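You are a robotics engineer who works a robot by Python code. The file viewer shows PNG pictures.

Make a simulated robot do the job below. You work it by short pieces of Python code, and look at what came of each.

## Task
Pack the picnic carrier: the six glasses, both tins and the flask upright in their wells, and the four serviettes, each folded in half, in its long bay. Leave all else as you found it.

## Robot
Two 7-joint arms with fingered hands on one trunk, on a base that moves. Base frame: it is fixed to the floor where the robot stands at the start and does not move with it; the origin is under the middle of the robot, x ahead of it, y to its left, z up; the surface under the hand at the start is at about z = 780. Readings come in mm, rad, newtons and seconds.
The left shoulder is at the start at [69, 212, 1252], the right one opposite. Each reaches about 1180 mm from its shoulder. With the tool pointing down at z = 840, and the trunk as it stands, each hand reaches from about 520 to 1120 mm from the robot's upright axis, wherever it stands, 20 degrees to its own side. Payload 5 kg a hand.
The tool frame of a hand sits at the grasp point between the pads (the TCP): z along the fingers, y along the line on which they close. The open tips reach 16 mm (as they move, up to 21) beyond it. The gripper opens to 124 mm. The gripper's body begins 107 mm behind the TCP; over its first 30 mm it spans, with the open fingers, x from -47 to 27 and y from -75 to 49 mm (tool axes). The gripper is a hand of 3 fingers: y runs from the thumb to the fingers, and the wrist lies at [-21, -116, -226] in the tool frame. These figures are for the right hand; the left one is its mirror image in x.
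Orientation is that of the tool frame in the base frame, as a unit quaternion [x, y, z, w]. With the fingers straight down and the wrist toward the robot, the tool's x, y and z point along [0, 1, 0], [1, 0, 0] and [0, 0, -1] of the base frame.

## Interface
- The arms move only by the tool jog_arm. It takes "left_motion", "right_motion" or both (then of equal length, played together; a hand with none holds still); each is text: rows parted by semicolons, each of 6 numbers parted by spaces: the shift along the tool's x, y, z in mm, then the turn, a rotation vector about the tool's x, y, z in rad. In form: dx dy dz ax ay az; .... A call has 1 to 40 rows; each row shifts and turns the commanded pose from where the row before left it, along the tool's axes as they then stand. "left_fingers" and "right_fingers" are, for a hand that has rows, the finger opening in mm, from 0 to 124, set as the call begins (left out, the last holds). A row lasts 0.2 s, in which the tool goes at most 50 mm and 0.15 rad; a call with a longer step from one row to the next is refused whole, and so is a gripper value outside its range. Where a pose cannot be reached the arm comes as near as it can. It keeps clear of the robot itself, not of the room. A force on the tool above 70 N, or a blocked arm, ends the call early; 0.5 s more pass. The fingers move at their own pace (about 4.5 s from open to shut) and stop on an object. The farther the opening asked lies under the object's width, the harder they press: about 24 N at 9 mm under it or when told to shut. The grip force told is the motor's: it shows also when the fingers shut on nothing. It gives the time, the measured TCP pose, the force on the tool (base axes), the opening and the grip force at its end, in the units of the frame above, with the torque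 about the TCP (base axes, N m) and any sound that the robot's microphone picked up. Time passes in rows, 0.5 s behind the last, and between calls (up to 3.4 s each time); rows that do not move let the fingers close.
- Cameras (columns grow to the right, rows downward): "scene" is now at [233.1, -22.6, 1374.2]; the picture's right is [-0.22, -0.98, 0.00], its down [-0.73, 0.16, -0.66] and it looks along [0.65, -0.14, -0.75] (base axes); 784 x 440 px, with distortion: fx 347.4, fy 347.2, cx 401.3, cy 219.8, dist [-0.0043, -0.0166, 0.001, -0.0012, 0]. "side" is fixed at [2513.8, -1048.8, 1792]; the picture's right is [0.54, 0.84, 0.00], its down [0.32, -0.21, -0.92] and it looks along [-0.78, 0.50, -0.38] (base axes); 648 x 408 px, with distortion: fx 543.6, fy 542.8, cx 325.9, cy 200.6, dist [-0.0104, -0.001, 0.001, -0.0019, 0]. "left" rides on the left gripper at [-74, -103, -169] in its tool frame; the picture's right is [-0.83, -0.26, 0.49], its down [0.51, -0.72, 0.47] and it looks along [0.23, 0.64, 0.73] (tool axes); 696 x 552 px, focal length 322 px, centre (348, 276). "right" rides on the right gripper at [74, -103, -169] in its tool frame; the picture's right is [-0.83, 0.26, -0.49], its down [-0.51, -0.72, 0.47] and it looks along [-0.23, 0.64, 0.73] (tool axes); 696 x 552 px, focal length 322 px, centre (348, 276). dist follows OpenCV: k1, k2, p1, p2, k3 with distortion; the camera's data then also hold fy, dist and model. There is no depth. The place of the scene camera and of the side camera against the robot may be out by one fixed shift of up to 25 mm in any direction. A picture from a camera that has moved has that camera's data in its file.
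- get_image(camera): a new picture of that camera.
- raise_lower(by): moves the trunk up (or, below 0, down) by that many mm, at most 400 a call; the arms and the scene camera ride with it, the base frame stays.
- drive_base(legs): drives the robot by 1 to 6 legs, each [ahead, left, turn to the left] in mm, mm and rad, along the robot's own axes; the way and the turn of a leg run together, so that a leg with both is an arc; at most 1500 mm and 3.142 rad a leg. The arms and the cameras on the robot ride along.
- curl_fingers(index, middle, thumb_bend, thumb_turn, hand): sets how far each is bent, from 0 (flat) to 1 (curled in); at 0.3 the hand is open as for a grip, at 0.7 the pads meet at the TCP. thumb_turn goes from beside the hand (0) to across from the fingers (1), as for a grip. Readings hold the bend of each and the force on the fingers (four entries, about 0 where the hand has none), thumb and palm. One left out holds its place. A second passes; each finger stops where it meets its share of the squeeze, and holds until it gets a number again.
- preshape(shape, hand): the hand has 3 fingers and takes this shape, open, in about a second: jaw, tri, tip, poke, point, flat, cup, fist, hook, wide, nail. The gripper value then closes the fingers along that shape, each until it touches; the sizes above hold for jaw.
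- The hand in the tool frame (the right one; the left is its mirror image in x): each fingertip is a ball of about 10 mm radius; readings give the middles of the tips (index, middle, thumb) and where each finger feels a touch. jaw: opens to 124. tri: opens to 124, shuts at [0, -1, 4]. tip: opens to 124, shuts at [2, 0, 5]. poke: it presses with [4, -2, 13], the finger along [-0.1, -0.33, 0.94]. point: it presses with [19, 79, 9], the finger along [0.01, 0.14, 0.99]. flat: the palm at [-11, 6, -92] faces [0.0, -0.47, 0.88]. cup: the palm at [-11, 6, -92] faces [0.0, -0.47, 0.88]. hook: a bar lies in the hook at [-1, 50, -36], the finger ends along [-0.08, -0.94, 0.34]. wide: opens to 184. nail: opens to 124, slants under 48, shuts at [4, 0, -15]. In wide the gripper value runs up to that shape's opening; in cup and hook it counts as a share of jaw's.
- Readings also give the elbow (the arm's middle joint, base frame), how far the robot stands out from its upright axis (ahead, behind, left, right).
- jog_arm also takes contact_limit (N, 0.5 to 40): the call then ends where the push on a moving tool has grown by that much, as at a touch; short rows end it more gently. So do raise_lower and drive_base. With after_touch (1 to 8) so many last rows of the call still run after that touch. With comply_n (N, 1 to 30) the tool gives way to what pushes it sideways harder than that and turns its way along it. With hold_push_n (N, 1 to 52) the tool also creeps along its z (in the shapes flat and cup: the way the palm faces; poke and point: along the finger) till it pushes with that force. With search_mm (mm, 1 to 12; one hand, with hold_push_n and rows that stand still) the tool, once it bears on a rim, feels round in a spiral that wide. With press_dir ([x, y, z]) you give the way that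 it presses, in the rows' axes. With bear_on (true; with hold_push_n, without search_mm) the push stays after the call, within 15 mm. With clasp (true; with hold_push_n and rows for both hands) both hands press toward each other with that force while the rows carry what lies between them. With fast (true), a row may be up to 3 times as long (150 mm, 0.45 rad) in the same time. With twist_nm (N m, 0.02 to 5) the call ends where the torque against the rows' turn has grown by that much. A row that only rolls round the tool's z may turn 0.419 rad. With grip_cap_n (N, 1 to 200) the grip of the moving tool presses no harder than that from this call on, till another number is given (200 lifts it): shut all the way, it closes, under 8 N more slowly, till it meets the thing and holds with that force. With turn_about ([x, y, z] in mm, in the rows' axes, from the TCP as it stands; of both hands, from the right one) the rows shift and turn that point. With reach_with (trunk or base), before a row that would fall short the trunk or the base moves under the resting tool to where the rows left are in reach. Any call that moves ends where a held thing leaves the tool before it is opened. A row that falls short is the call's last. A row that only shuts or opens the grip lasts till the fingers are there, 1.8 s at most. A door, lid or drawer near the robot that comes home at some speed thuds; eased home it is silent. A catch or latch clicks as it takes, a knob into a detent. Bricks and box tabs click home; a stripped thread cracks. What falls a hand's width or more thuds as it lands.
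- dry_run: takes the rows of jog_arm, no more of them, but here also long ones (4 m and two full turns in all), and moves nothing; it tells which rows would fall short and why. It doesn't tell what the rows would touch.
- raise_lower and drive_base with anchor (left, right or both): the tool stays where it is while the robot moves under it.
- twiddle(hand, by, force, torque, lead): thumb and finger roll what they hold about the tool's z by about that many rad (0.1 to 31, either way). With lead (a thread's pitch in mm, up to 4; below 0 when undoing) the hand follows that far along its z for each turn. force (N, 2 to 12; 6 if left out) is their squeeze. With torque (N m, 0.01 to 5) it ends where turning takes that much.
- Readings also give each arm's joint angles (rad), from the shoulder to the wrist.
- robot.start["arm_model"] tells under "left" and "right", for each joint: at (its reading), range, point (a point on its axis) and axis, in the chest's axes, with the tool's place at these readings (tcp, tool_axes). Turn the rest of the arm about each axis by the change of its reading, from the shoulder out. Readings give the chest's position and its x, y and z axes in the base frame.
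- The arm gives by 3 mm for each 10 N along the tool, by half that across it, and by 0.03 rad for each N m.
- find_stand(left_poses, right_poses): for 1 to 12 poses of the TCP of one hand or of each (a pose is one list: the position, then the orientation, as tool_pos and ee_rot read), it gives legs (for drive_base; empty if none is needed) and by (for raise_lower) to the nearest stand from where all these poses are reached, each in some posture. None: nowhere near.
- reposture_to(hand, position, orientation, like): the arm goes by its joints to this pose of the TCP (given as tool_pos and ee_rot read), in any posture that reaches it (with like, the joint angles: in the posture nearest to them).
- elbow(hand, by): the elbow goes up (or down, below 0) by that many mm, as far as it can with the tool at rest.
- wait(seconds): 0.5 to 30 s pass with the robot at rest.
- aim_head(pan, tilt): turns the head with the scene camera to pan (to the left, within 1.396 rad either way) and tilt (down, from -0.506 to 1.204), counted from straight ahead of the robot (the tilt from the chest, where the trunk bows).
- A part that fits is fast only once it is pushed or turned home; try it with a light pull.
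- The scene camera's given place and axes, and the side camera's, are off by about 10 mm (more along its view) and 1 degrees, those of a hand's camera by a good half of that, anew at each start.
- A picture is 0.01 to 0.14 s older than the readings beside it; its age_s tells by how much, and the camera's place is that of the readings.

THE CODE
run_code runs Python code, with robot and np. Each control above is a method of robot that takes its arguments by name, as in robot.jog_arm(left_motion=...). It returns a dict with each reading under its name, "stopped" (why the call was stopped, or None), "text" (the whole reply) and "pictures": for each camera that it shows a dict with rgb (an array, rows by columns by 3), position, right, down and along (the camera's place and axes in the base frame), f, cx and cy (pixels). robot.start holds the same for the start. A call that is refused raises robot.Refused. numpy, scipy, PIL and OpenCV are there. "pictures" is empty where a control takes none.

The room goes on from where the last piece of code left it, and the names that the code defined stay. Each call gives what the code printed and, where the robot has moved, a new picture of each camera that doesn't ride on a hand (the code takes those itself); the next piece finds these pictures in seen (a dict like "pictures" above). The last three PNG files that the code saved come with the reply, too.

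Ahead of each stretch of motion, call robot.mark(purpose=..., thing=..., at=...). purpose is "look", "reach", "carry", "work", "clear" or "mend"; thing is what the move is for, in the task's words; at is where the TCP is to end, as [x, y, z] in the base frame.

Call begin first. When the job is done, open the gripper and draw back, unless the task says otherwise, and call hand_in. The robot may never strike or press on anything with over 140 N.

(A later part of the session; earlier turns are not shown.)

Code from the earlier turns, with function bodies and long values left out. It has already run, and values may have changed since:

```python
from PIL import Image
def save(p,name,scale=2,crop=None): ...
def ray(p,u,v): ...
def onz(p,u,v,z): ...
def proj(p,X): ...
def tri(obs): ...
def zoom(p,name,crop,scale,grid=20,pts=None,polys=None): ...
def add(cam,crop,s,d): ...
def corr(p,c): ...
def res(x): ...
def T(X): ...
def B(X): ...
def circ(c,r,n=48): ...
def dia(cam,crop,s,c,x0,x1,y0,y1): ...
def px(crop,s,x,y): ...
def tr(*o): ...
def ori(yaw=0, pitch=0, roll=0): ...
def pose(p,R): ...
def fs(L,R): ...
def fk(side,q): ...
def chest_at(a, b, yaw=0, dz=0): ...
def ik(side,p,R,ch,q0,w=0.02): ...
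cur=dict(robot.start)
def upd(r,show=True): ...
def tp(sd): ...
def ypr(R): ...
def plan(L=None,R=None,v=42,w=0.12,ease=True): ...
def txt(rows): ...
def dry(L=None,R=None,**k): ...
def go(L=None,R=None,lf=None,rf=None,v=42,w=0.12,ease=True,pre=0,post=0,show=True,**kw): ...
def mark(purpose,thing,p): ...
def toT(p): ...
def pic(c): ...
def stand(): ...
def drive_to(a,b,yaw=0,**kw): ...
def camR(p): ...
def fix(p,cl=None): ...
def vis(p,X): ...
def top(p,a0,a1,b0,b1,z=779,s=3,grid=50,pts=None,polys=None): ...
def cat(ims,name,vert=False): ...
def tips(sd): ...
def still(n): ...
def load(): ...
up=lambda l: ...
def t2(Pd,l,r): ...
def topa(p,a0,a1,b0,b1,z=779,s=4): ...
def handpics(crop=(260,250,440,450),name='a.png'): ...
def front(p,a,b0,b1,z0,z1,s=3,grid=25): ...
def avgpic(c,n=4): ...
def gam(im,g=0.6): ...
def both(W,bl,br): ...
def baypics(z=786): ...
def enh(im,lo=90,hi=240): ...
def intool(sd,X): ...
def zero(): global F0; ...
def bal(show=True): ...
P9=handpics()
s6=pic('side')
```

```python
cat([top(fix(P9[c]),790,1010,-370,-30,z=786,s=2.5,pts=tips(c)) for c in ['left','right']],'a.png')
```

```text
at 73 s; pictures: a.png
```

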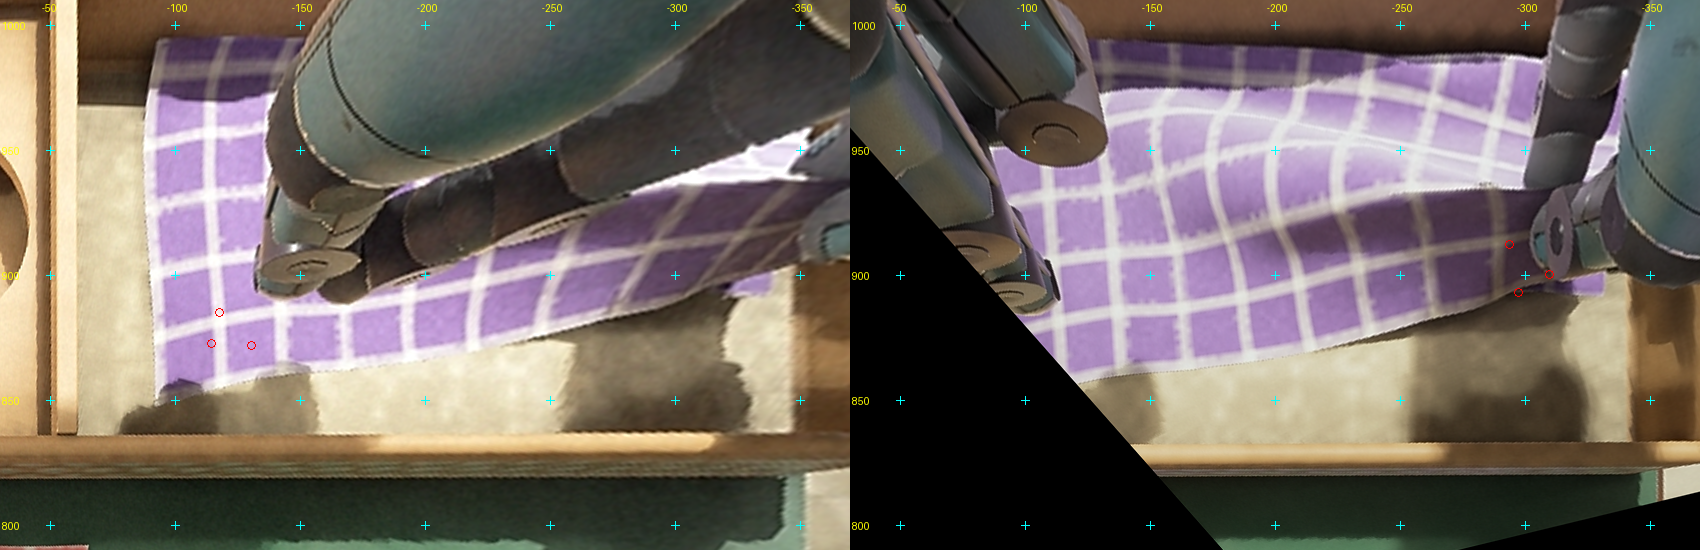

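```python
mark('mend','purple serviette',[864,-137,801])
go(L=[([865,-136,825],ori(-82,0.2)),([864,-137,806],ori(-82,0.2))],R=[([902,-293,830],ori()),([900,-288,826],ori())],lf=50,v=[5,5],show=True)
zero()
upd(robot.jog_arm(left_motion=still(5),hold_push_n=5,grip_cap_n=200)); bal()
P9=handpics()
```

```text
t 76.0 stopped: None
  left [ 863.9 -136.8  806.2] ypr [-82.    0.1   0.1] F [-0.1 -0.   0.4] gap 50.3 grip 0.2 ff [0.1, 0.0, 0.0, 0.1, 0.0, 0.1] elb [474. 179. 990.]
  right [ 900.1 -288.6  826.5] ypr [ 0.1 -0.1 -0.1] F [-0.2 -0.1  0. ] gap 6.2 grip 9.9 ff [0.0, 0.0, 0.1, 0.0, 0.0, 0.0] elb [ 396. -496.  946.]
  >> ["left joints allow a turn about the tool's z of: [0.698, -1.745]", "right joints allow a turn about the tool's z of: [2.269, -2.094]"]
t 77.2 stopped: None
  left [ 863.9 -137.2  801.1] ypr [-82.    0.2   0.1] F [-0.3  0.4  6.3] gap 50.3 grip 0.1 ff [3.3, 0.0, 0.0, 0.0, 0.9, 0.0] elb [473. 178. 988.]
  right [ 899.9 -288.6  826.8] ypr [ 0.1  0.  -0.2] F [-0.4  0.2 -0.2] gap 6.2 grip 10.2 ff [0.1, 0.1, 0.1, 0.0, 0.0, 0.0] elb [ 396. -496.  946.]
  >> ['left_mean force: [-0.15, -0.03, 1.94]', 'left_touch: [[-4.4, 37.5, 16.7], -, [-5.1, -41.3, 16.1]]', 'right_mean force: [-0.22, 0.14, -0.12]', "left joints allow a turn about the tool's z of: [0.698, -1.745]"]
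left push 5.9 acts at y 3.4 Fy -0.5 [[-0.4, 34.1, 4.7], [0.4, -36.9, 3.3]]
right push -0.2 acts at y 70.4 Fy -0.2 [[3.8, 9.2, 3.8], [0.2, -9.9, 3.3]]
at 77 s; pictures: scene, side, a.png, b.png
```

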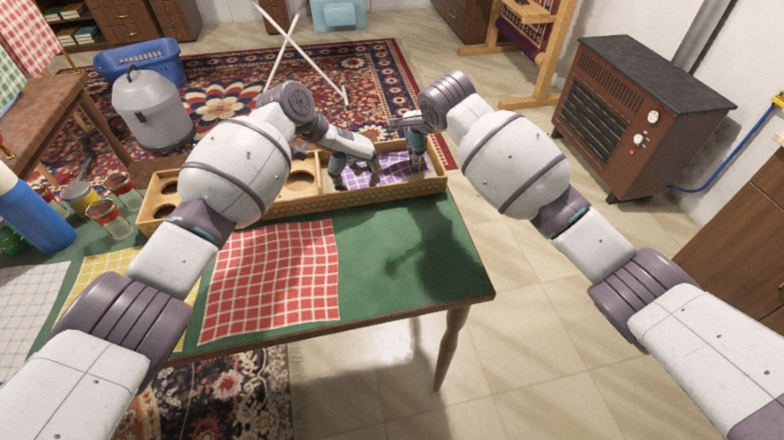

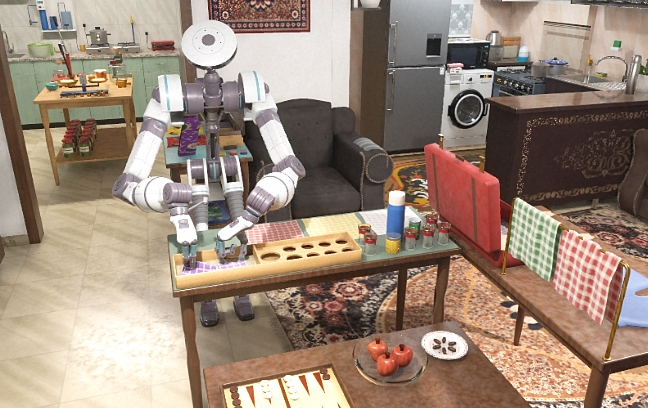

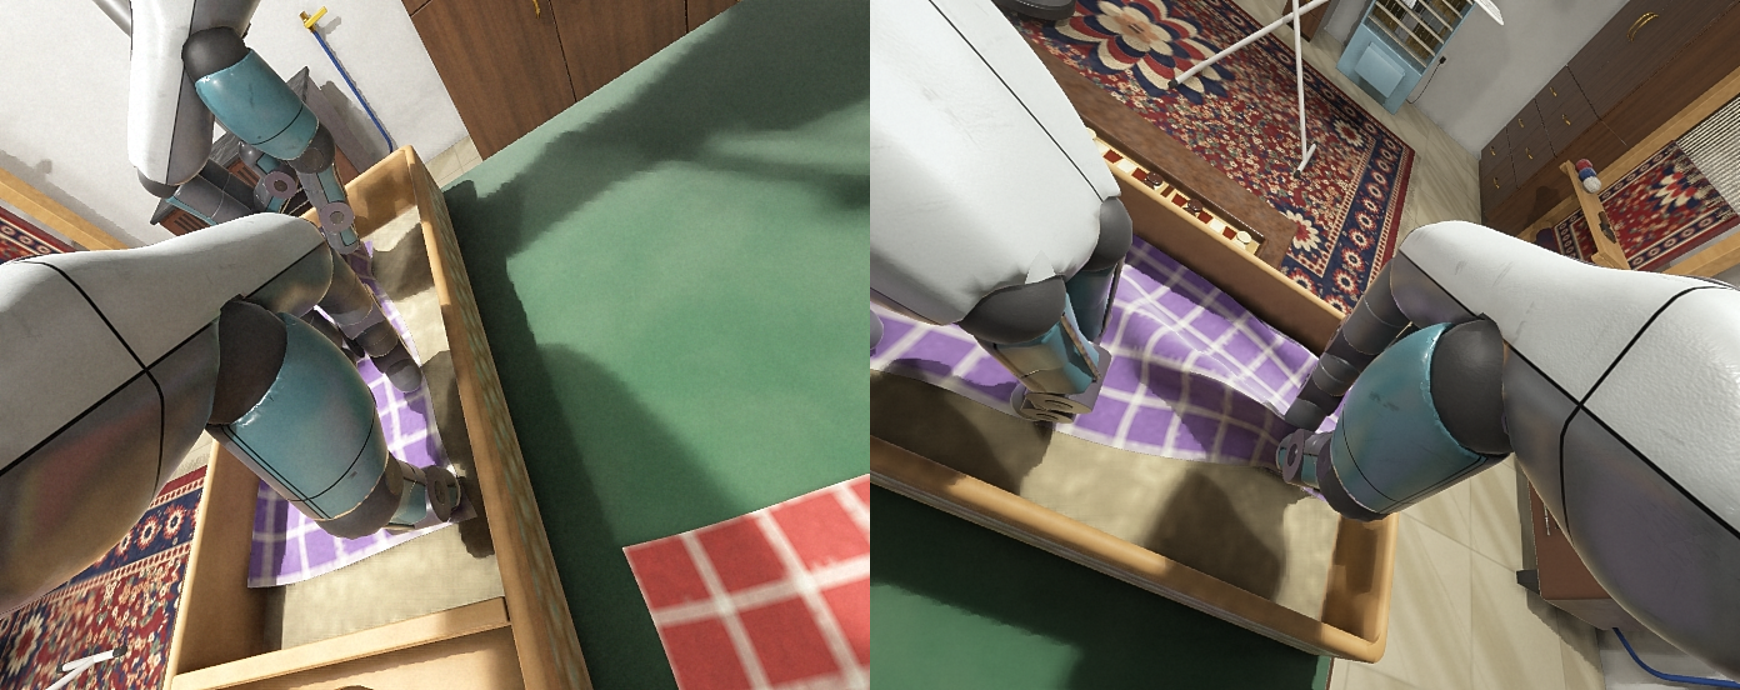

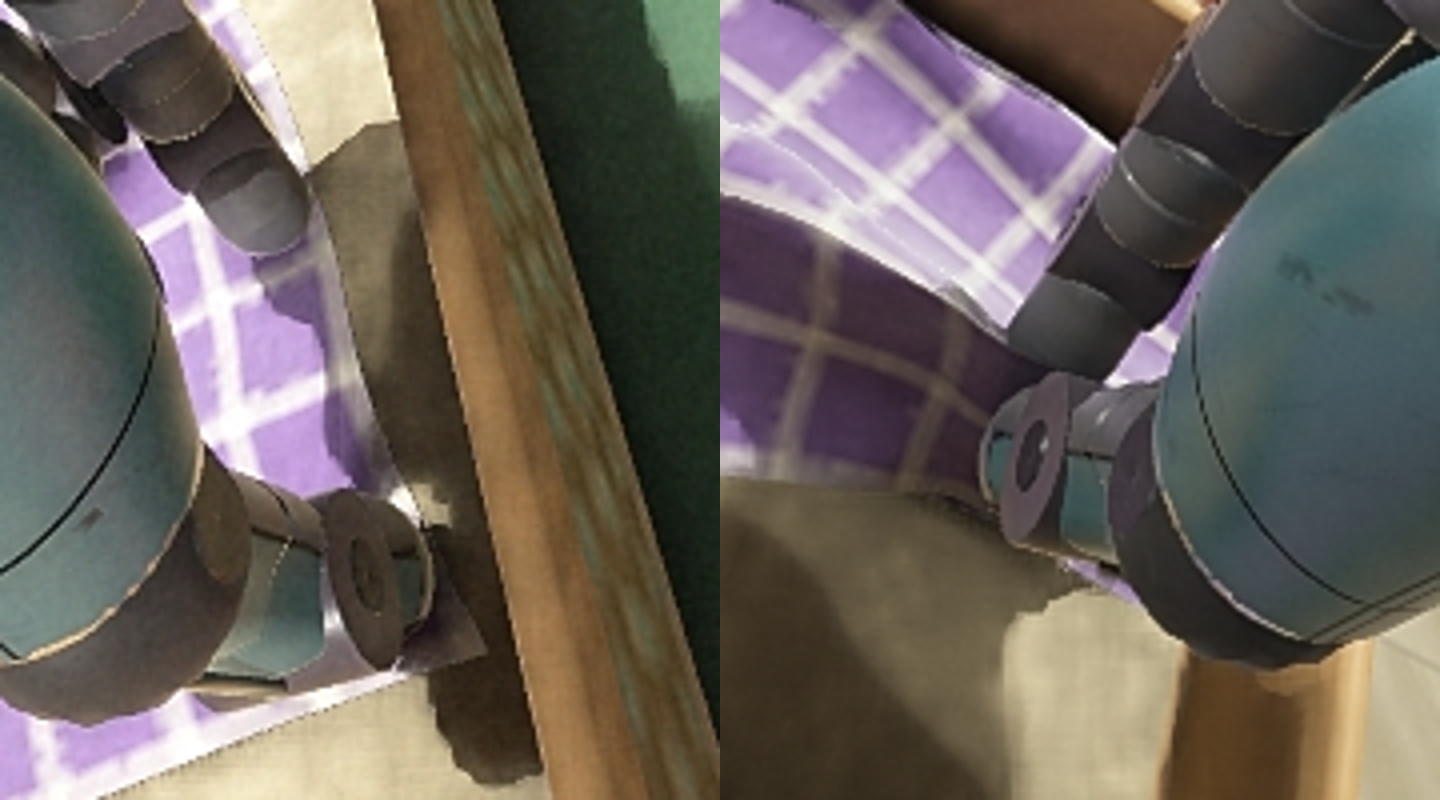

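```python
upd(robot.jog_arm(left_motion=still(6),left_fingers=14,hold_push_n=4)); bal()
P9=handpics()
```

```text
t 80.2 stopped: None
  left [ 863.7 -137.4  800.9] ypr [-82.    0.1   0.1] F [-0.9  0.2  4.5] gap 9.8 grip 0.0 ff [2.1, 0.1, 0.0, 0.1, 1.5, 0.0] elb [473. 177. 988.]
  right [ 899.9 -288.6  826.7] ypr [ 0.1 -0.1 -0.1] F [-0.4 -0.  -0.2] gap 6.2 grip 9.9 ff [0.1, 0.0, 0.0, 0.0, 0.1, 0.0] elb [ 396. -496.  946.]
  >> ['left_mean force: [-0.81, 0.16, 5.28]', 'left_touch: [[-7.2, 12.1, 16.2], -, [-5.6, -18.8, 16.3]]', 'right_mean force: [-0.3, 0.3, -0.24]', "left joints allow a turn about the tool's z of: [0.698, -1.745]"]
left push 4.1 acts at y -0.3 Fy -0.3 [[-3.1, 10.1, 3.4], [0.1, -15.3, 2.5]]
right push -0.2 acts at y 84.2 Fy -0.2 [[3.8, 9.2, 3.8], [0.2, -9.9, 3.3]]
at 80 s; pictures: scene, side, a.png, b.png
```

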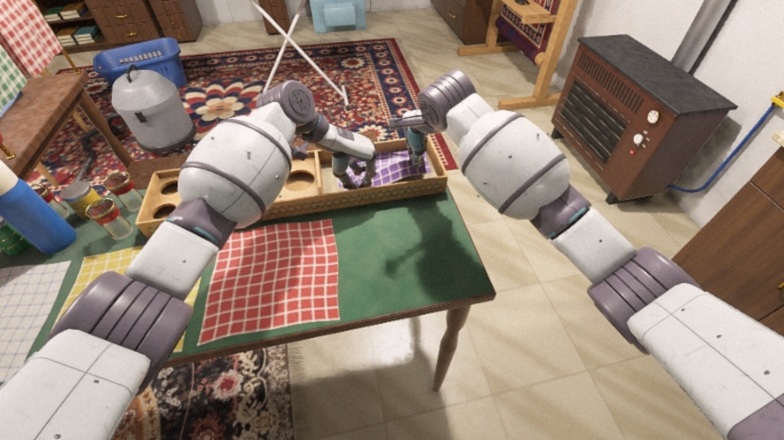

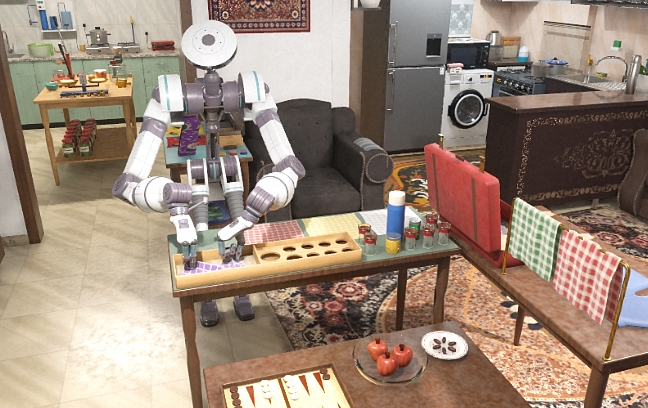

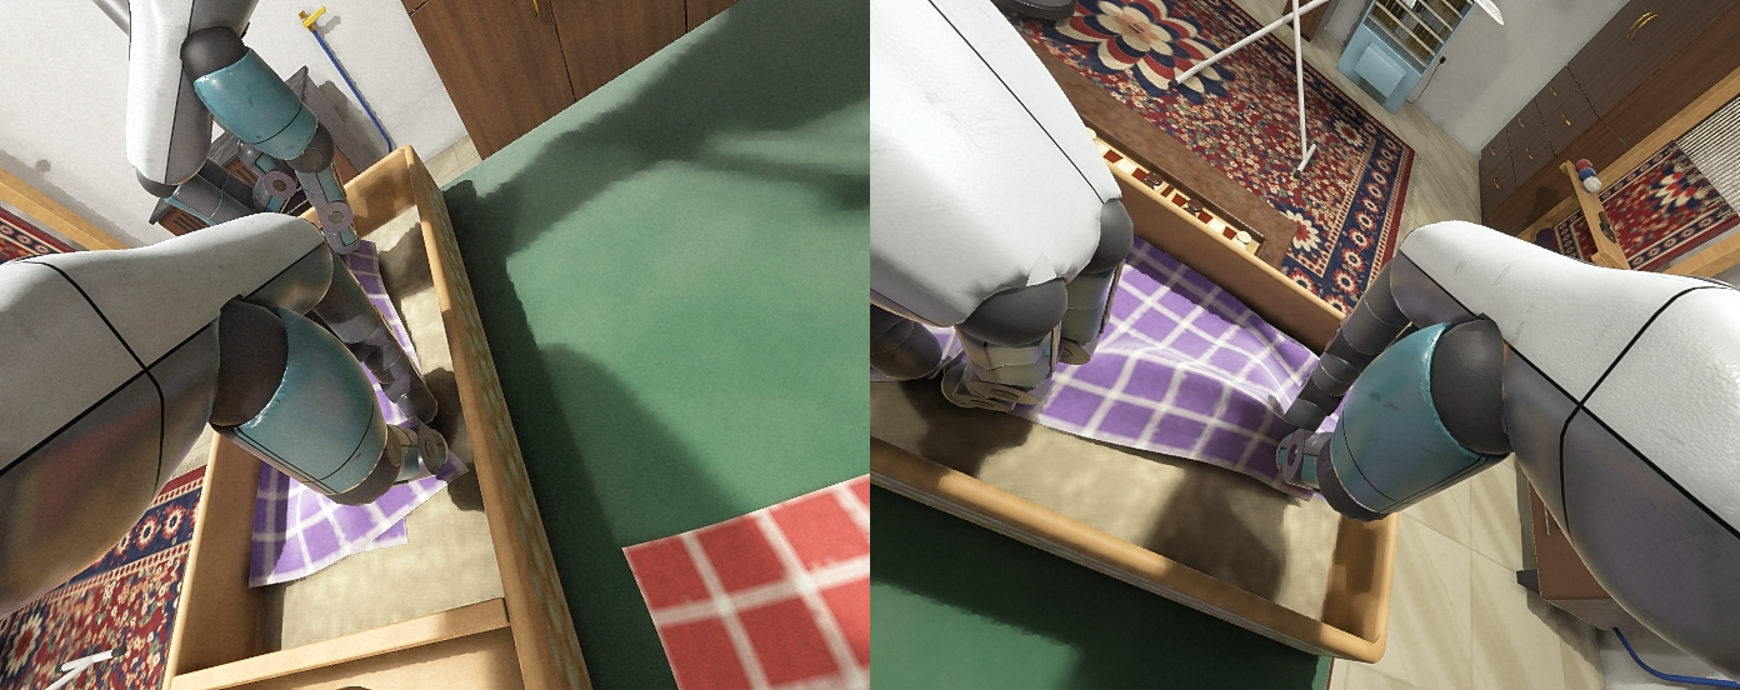

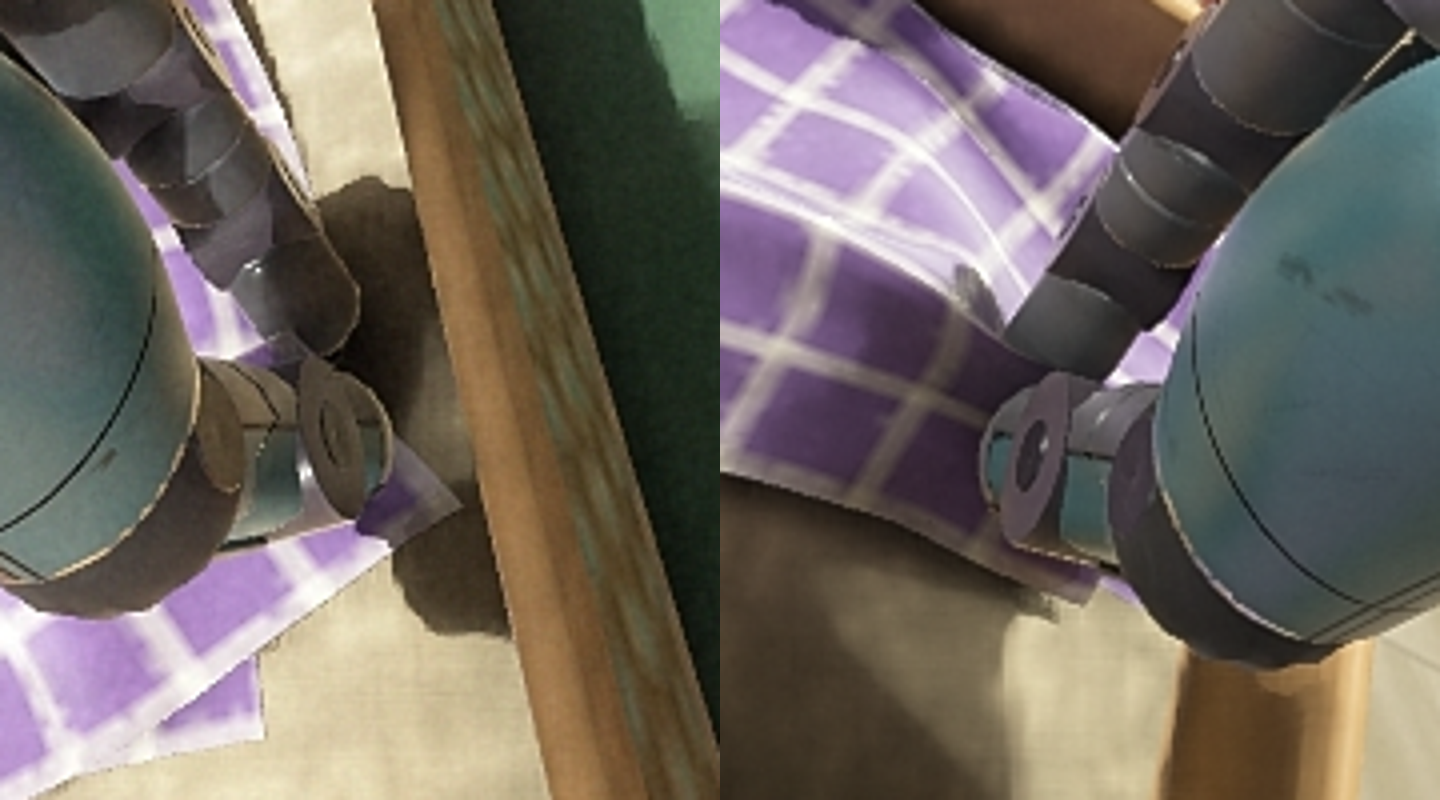

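```python
QL=avgpic('left',6); QR=avgpic('right',6); sc_=avgpic('scene',6); sd_=avgpic('side',6)
cat([gam(Image.fromarray(QL['rgb']).crop((300,300,380,380)).resize((800,800),Image.BICUBIC),0.6),gam(Image.fromarray(QR['rgb']).crop((0,240,140,380)).resize((800,800),Image.BICUBIC),0.6)],'a.png')
u,v=proj(fix(sc_),[864,-137,800])[0].astype(int); u2,v2=proj(fix(sd_),[864,-137,800])[0].astype(int)
cat([gam(Image.fromarray(sc_['rgb']).crop((u-25,v-25,u+25,v+25)).resize((750,750),Image.BICUBIC),0.7),Image.fromarray(sd_['rgb']).crop((u2-20,v2-20,u2+20,v2+20)).resize((750,750),Image.BICUBIC)],'b.png')
```

```text
at 80 s; pictures: a.png, b.png
```

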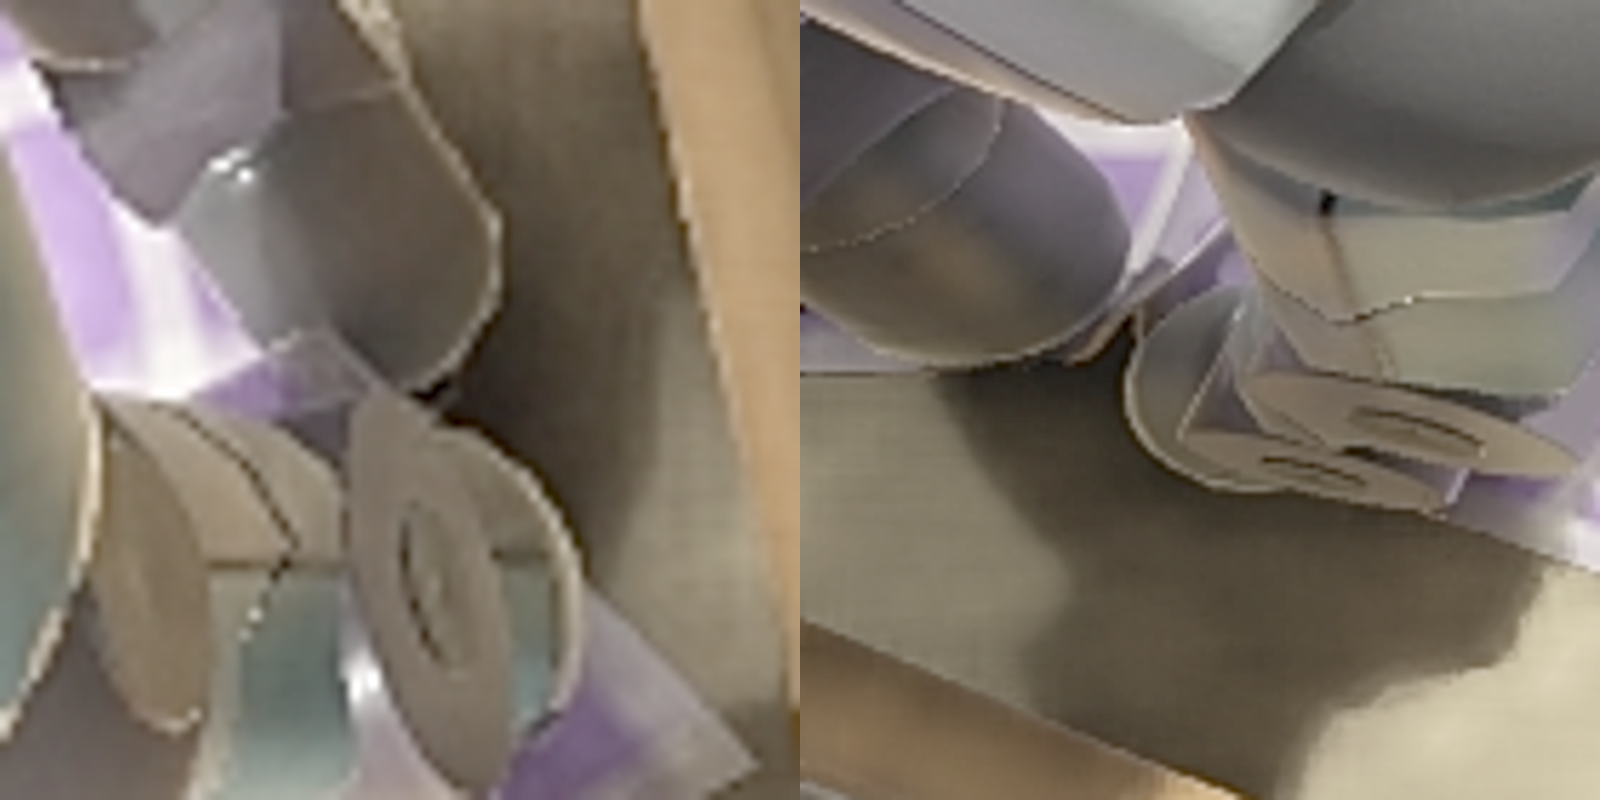

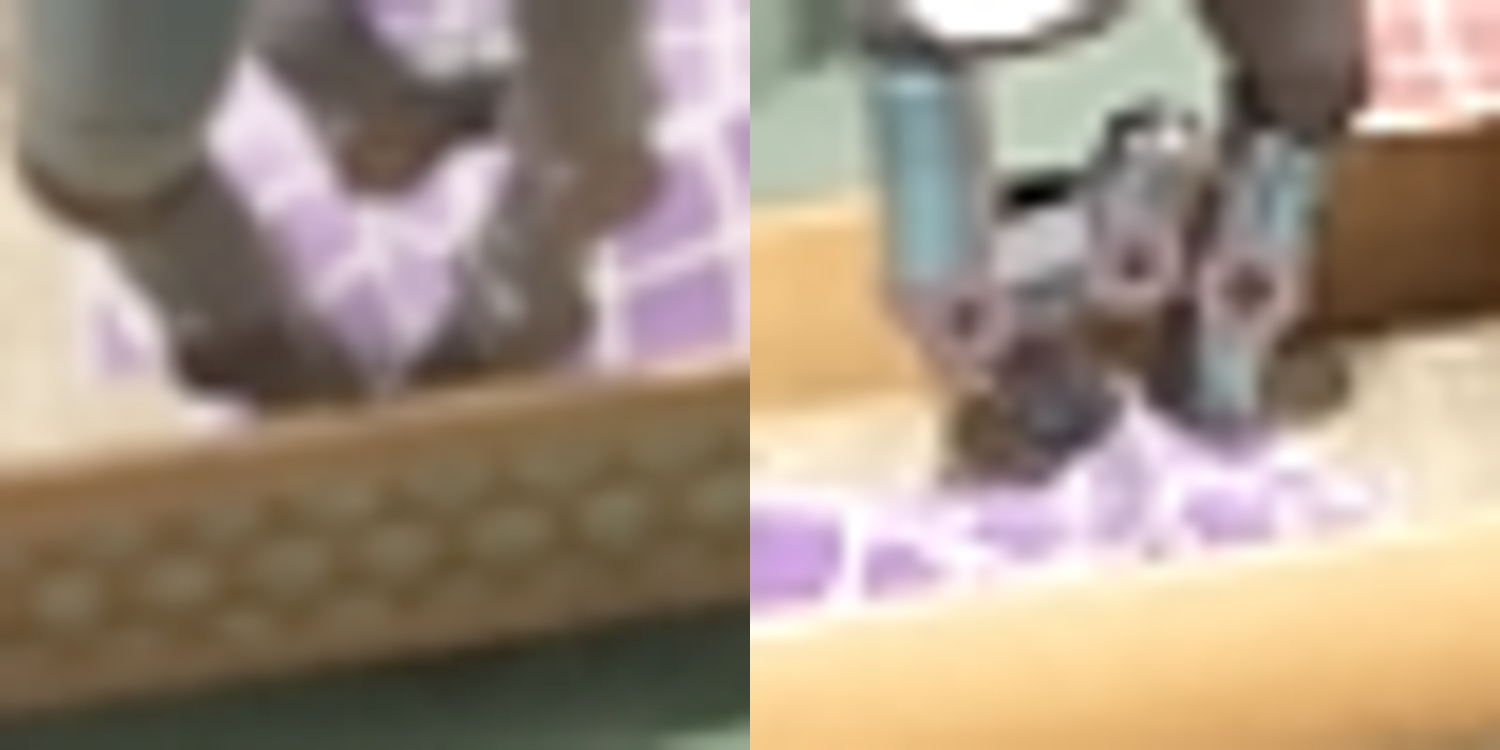

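```python
r=upd(robot.jog_arm(left_motion='1 0 0 0 -0.08 0; 1.5 0 0 0 -0.08 0; '+still(4),left_fingers=0,hold_push_n=2.5,grip_cap_n=12)); bal()
if not r['stopped']:
    p,R=tp('left')
    go(L=[(p+[0,0,6],R),(p+[4,4,35],R)],R=[([900,-289,828],ori()),([898,-292,838],ori())],v=[4,10])
P9=handpics()
s6=pic('side'); zoom(s6,'c.png',(160,200,280,295),8,grid=0)
```

```text
t 81.6 stopped: None
  left [ 865.9 -136.8  800.4] ypr [-82.1   0.3  -9.3] F [-0.3 -1.4  2.1] gap 5.5 grip 12.2 ff [0.1, 0.0, 0.1, 0.0, 0.5, 0.1] elb [ 494.  146. 1015.]
  right [ 900.1 -288.6  826.6] ypr [ 0.1 -0.1 -0.1] F [-0.5  0.4 -0.5] gap 6.2 grip 9.9 ff [0.0, 0.1, 0.0, 0.0, 0.0, 0.1] elb [ 396. -496.  946.]
  >> ['left_mean force: [-0.36, -0.76, 1.9]', 'left_touch: [-, -, [8.0, -13.5, 13.4]]', 'right_mean force: [-0.31, 0.69, -0.25]', "left joints allow a turn about the tool's z of: [0.349, -1.745]"]
left push 1.6 acts at y -22.4 Fy 1.4 [[-4.2, 7.1, 3.7], [-0.5, -12.6, 3.1]]
right push -0.5 acts at y 145.4 Fy -0.3 [[3.8, 9.2, 3.8], [0.2, -9.9, 3.3]]
t 83.2 stopped: None
  left [ 869.7 -132.9  834.1] ypr [-82.1   0.2  -9.2] F [-0.3 -0.7  0. ] gap 5.5 grip 11.5 ff [0.0, 0.0, 0.0, 0.0, 0.0, 0.0] elb [ 498.  153. 1025.]
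  right [ 897.4 -292.   837.3] ypr [0.1 0.1 0.3] F [-0.3  0.6 -0.2] gap 6.2 grip 10.3 ff [0.1, 0.1, 0.1, 0.0, 0.1, 0.1] elb [ 396. -500.  948.]
  >> ["left joints allow a turn about the tool's z of: [0.349, -2.094]", "right joints allow a turn about the tool's z of: [2.443, -2.094]"]
at 83 s; pictures: scene, side, a.png, b.png, c.png
```

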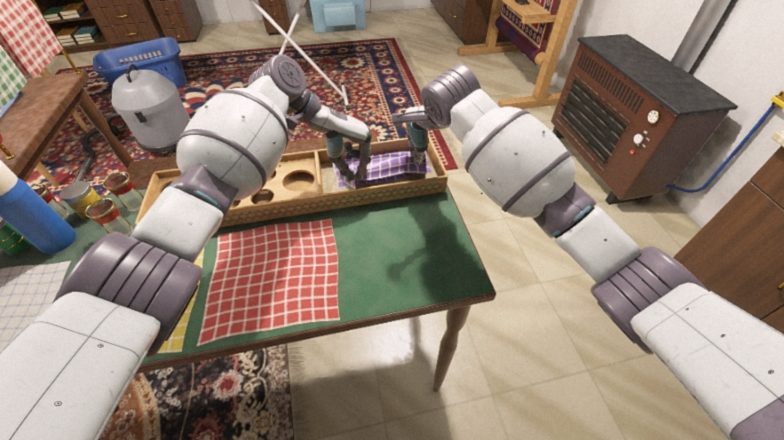

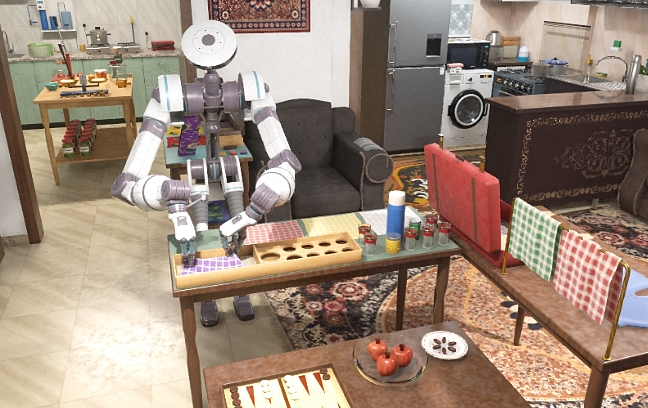

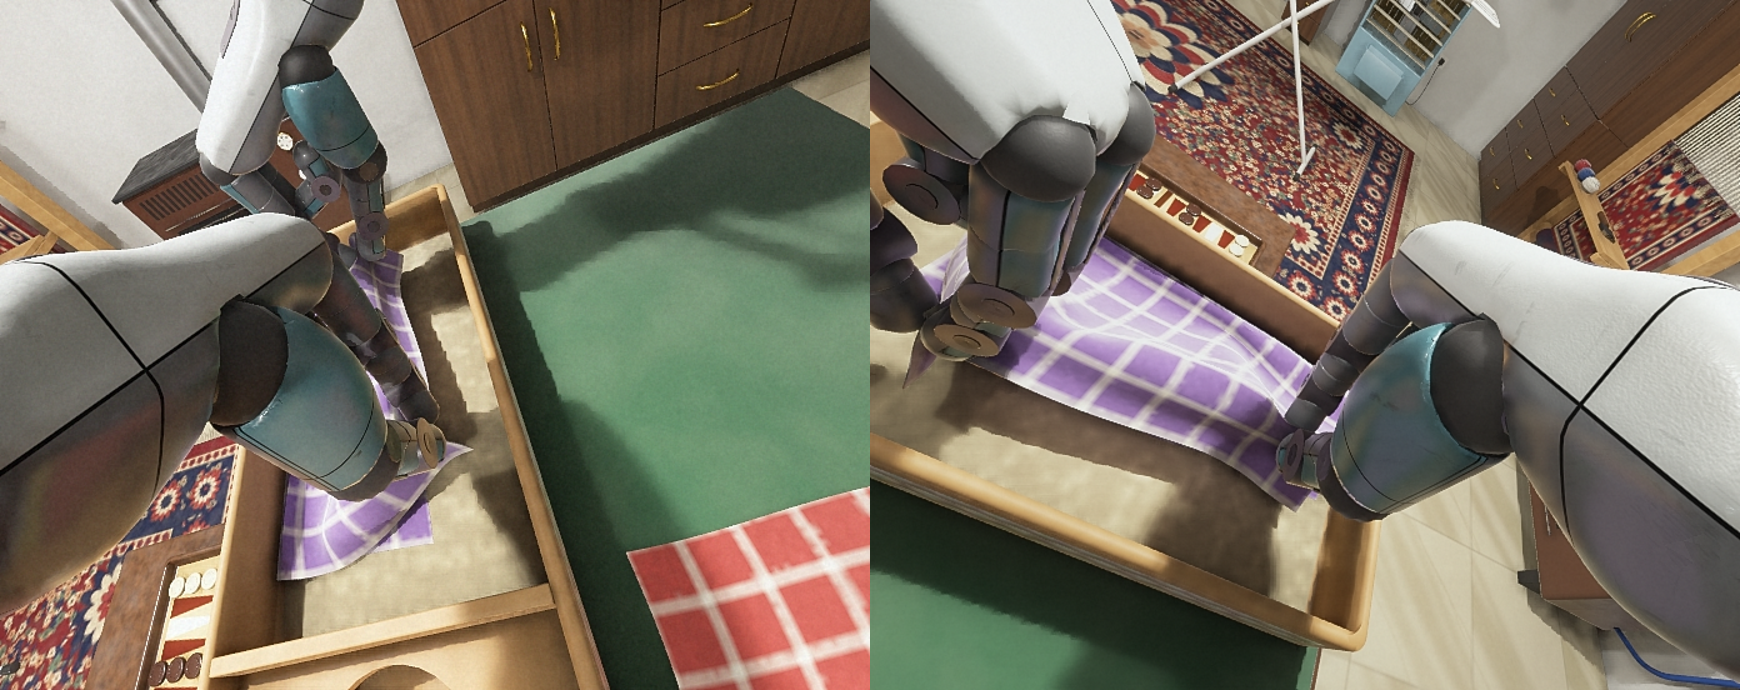

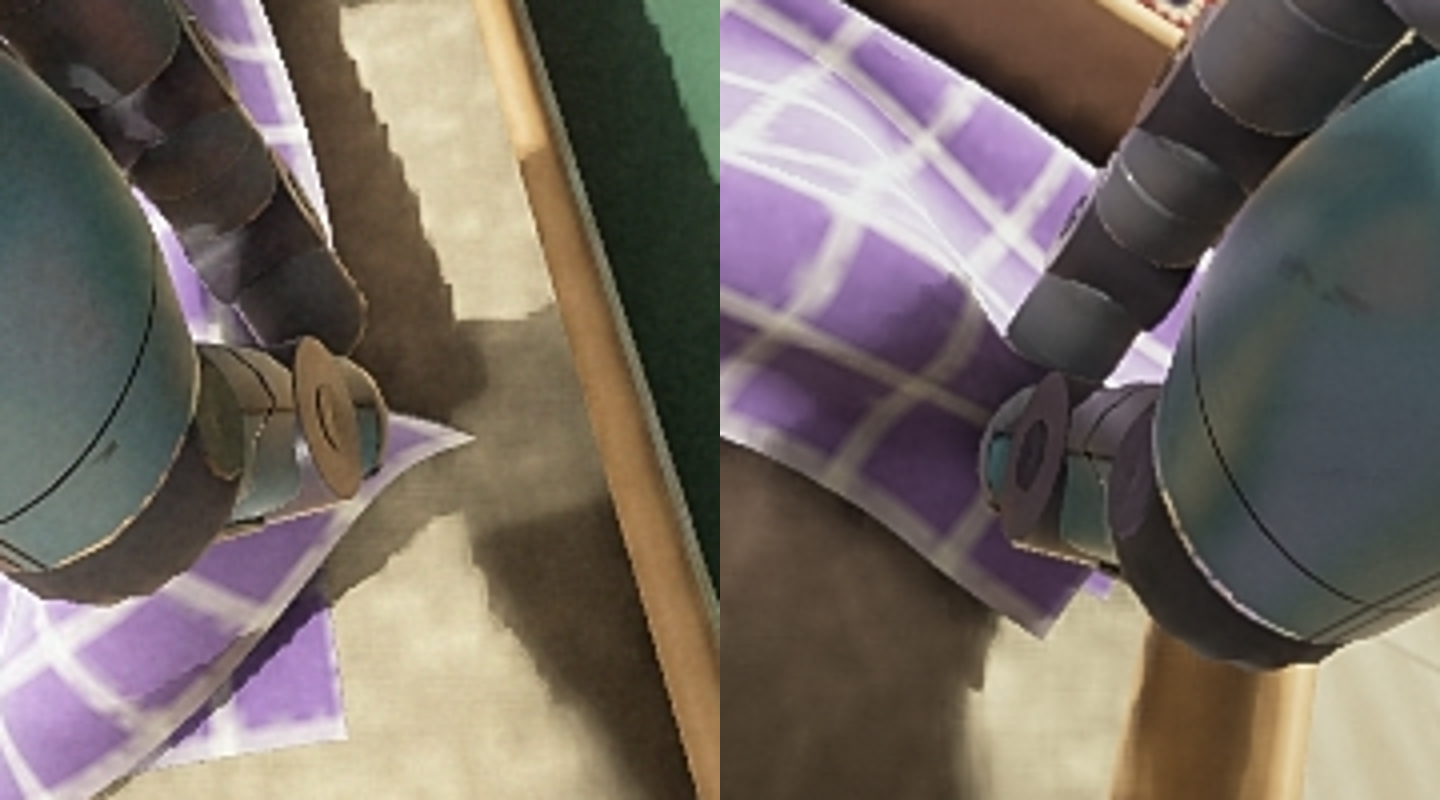

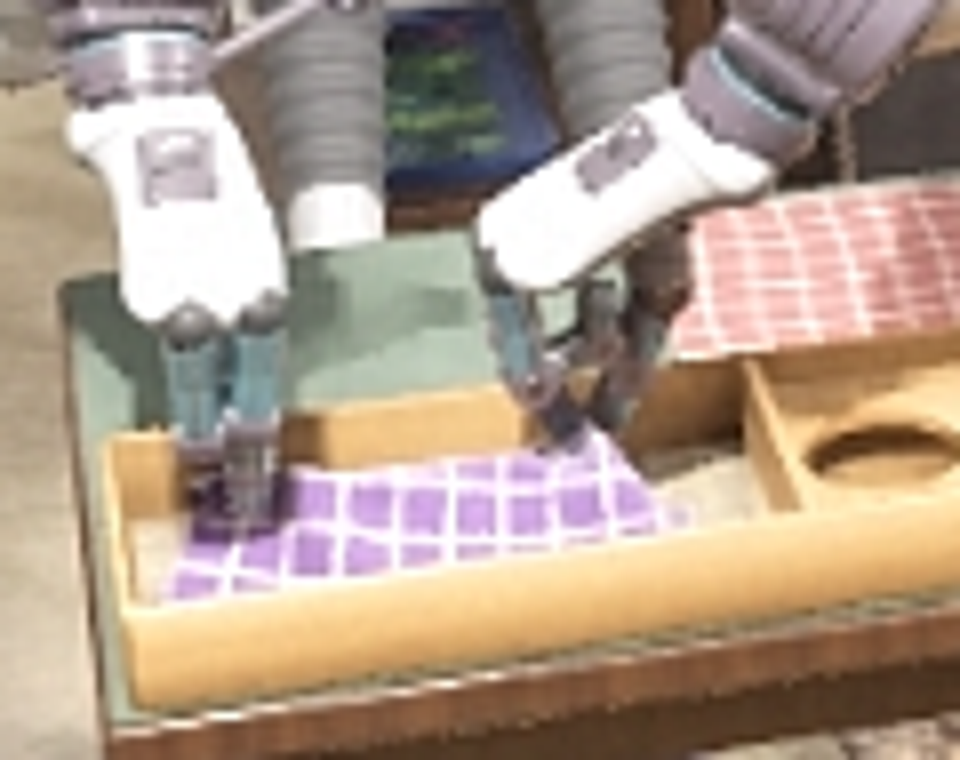

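```python
mark('mend','purple serviette',[601,-303,801])
Lw=[([880,-130,930],ori(-75,0,-3)),([875,-132,1045],ori(-60,12,0)),([795,-135,1050],ori(-55,15,0)),([700,-135,940],ori(-55,10,0)),([600,-135,842],ori(-60,3,0)),([558,-135,804],ori(-60,0,0))]
Rw=[([893,-295,897],ori(0,5)),([877,-300,1002],ori(0,15)),([799,-303,1006],ori(0,18)),([712,-303,900],ori(0,12)),([635,-303,826],ori(0,6)),([601,-303,802],ori(0,4))]
r=dry(L=Lw,R=Rw,v=[25,30,28,30,25,14])
if 'every row is in reach' in r['text']:
    go(L=Lw,R=Rw,v=[25,30,28,30,25,14])
    P9=handpics(crop=None)
    cat([top(fix(P9[c]),510,830,-370,-50,s=2.5,pts=tips(c)) for c in ['left','right']],'b.png')
```

```text
27 rows: every row is in reach
left fingertips at the last pose, as now bent (base frame): [[501.0, -286.0, 801.0], [514.0, -271.0, 876.0], [499.0, -266.0, 802.0]]
right fingertips at the last pose, as now bent (base frame): [[510.0, -448.0, 800.0], [490.0, -459.0, 874.0], [491.0, -447.0, 800.0]]
t 89.4 stopped: None
  left [ 558.2 -134.7  804.8] ypr [-60.1  -0.    0. ] F [ 0.9 -3.5  0.1] gap 2.7 grip 11.9 ff [0.0, 0.1, 0.0, 0.0, 0.1, 0.0] elb [290. 322. 875.]
  right [ 601.2 -300.9  802.1] ypr [-0.1  4.  -0.2] F [-1.3  3.5 -0.3] gap 5.9 grip 10.3 ff [0.0, 0.0, 0.0, 0.0, 0.0, 0.0] elb [ 170. -626.  904.]
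  >> ["left joints allow a turn about the tool's z of: [3.491, -1.571]", "right joints allow a turn about the tool's z of: [1.571, -4.363]"]
at 89 s; pictures: scene, side, a.png, b.png
```

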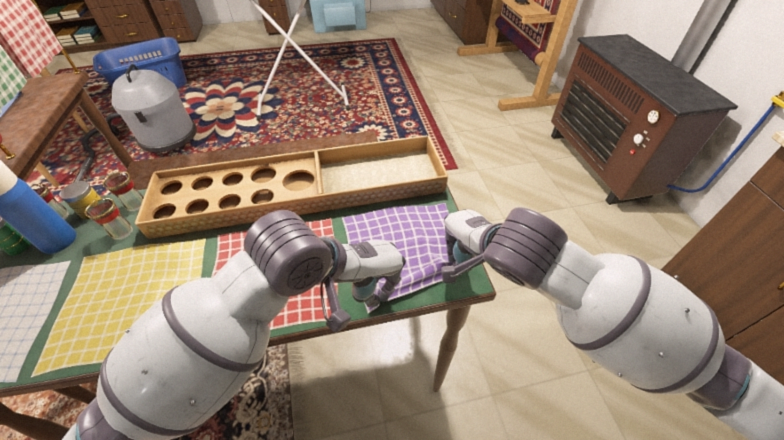

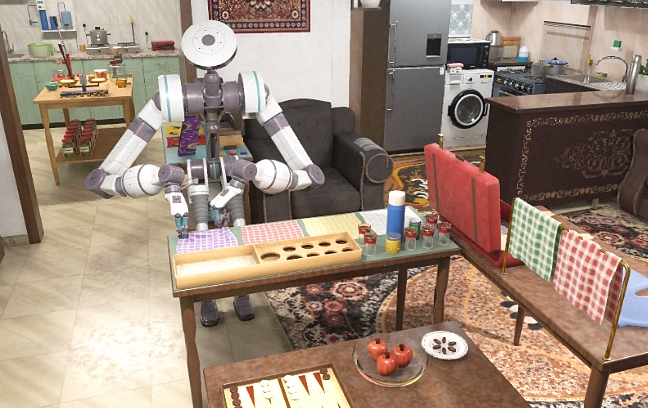

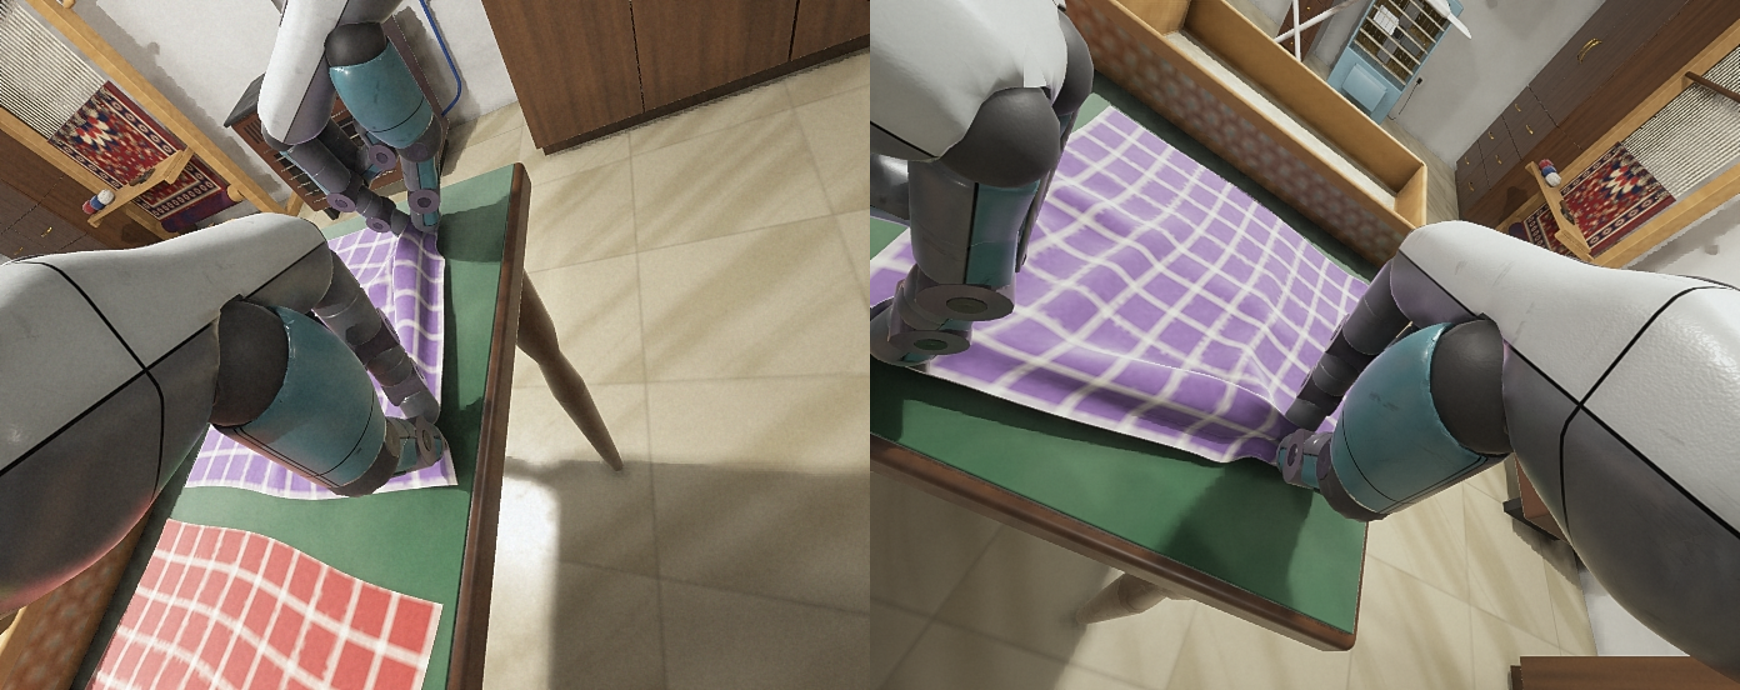

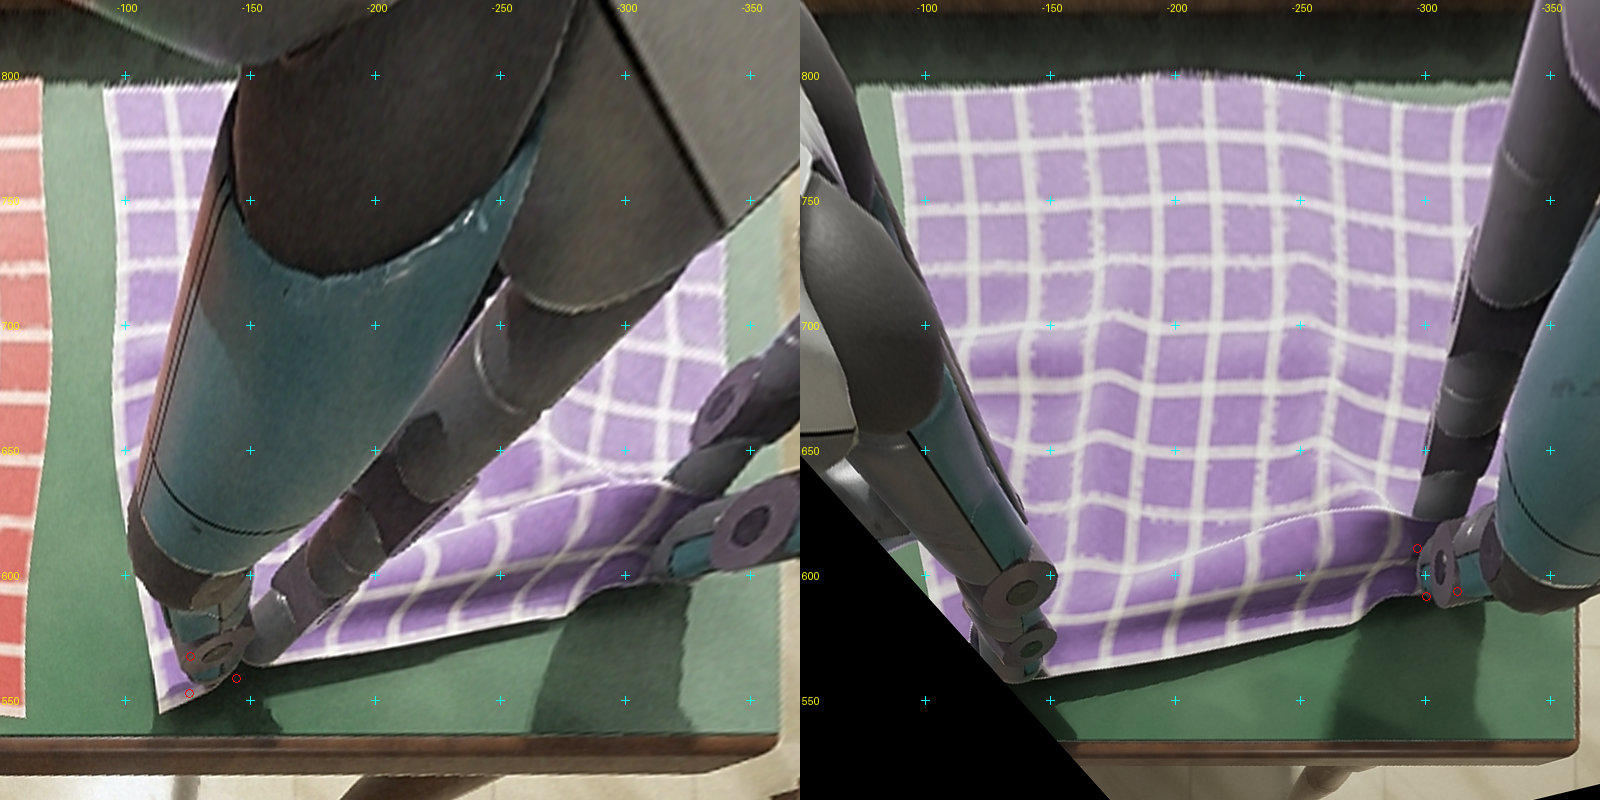

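```python
mark('reach','purple serviette',[666,-314,794])
go(L=[([560,-135,812],ori(-60,0)),([600,-128,845],ori(-35,0)),([673,-116,825],ori(0,0))],R=[([601,-301,810],ori(0,4)),([620,-306,842],ori(0,2)),([666,-314,825],ori(0,0))],lf=48,rf=48,pre=2,v=[8,25,25],w=0.14,grip_cap_n=200)
P9=handpics(crop=None)
cat([top(fix(P9[c]),510,830,-370,-50,s=2.5,pts=tips(c)[0::2]) for c in ['left','right']],'b.png')
```

```text
t 93.6 stopped: None
  left [ 673.2 -115.4  824.9] ypr [ 0.3 -0.2 -0.1] F [0.  0.2 0.2] gap 49.1 grip 0.1 ff [0.0, 0.0, 0.1, 0.0, 0.0, 0.0] elb [311. 209. 844.]
  right [ 666.2 -314.9  825.4] ypr [ 0.1 -0.2  0.1] F [-0.5  0.2 -0.5] gap 48.4 grip 0.0 ff [0.0, 0.1, 0.1, 0.0, 0.0, 0.0] elb [ 232. -610.  911.]
  >> ["left joints allow a turn about the tool's z of: [4.189, -0.873]", "right joints allow a turn about the tool's z of: [0.873, -4.014]"]
at 94 s; pictures: scene, side, a.png, b.png
```

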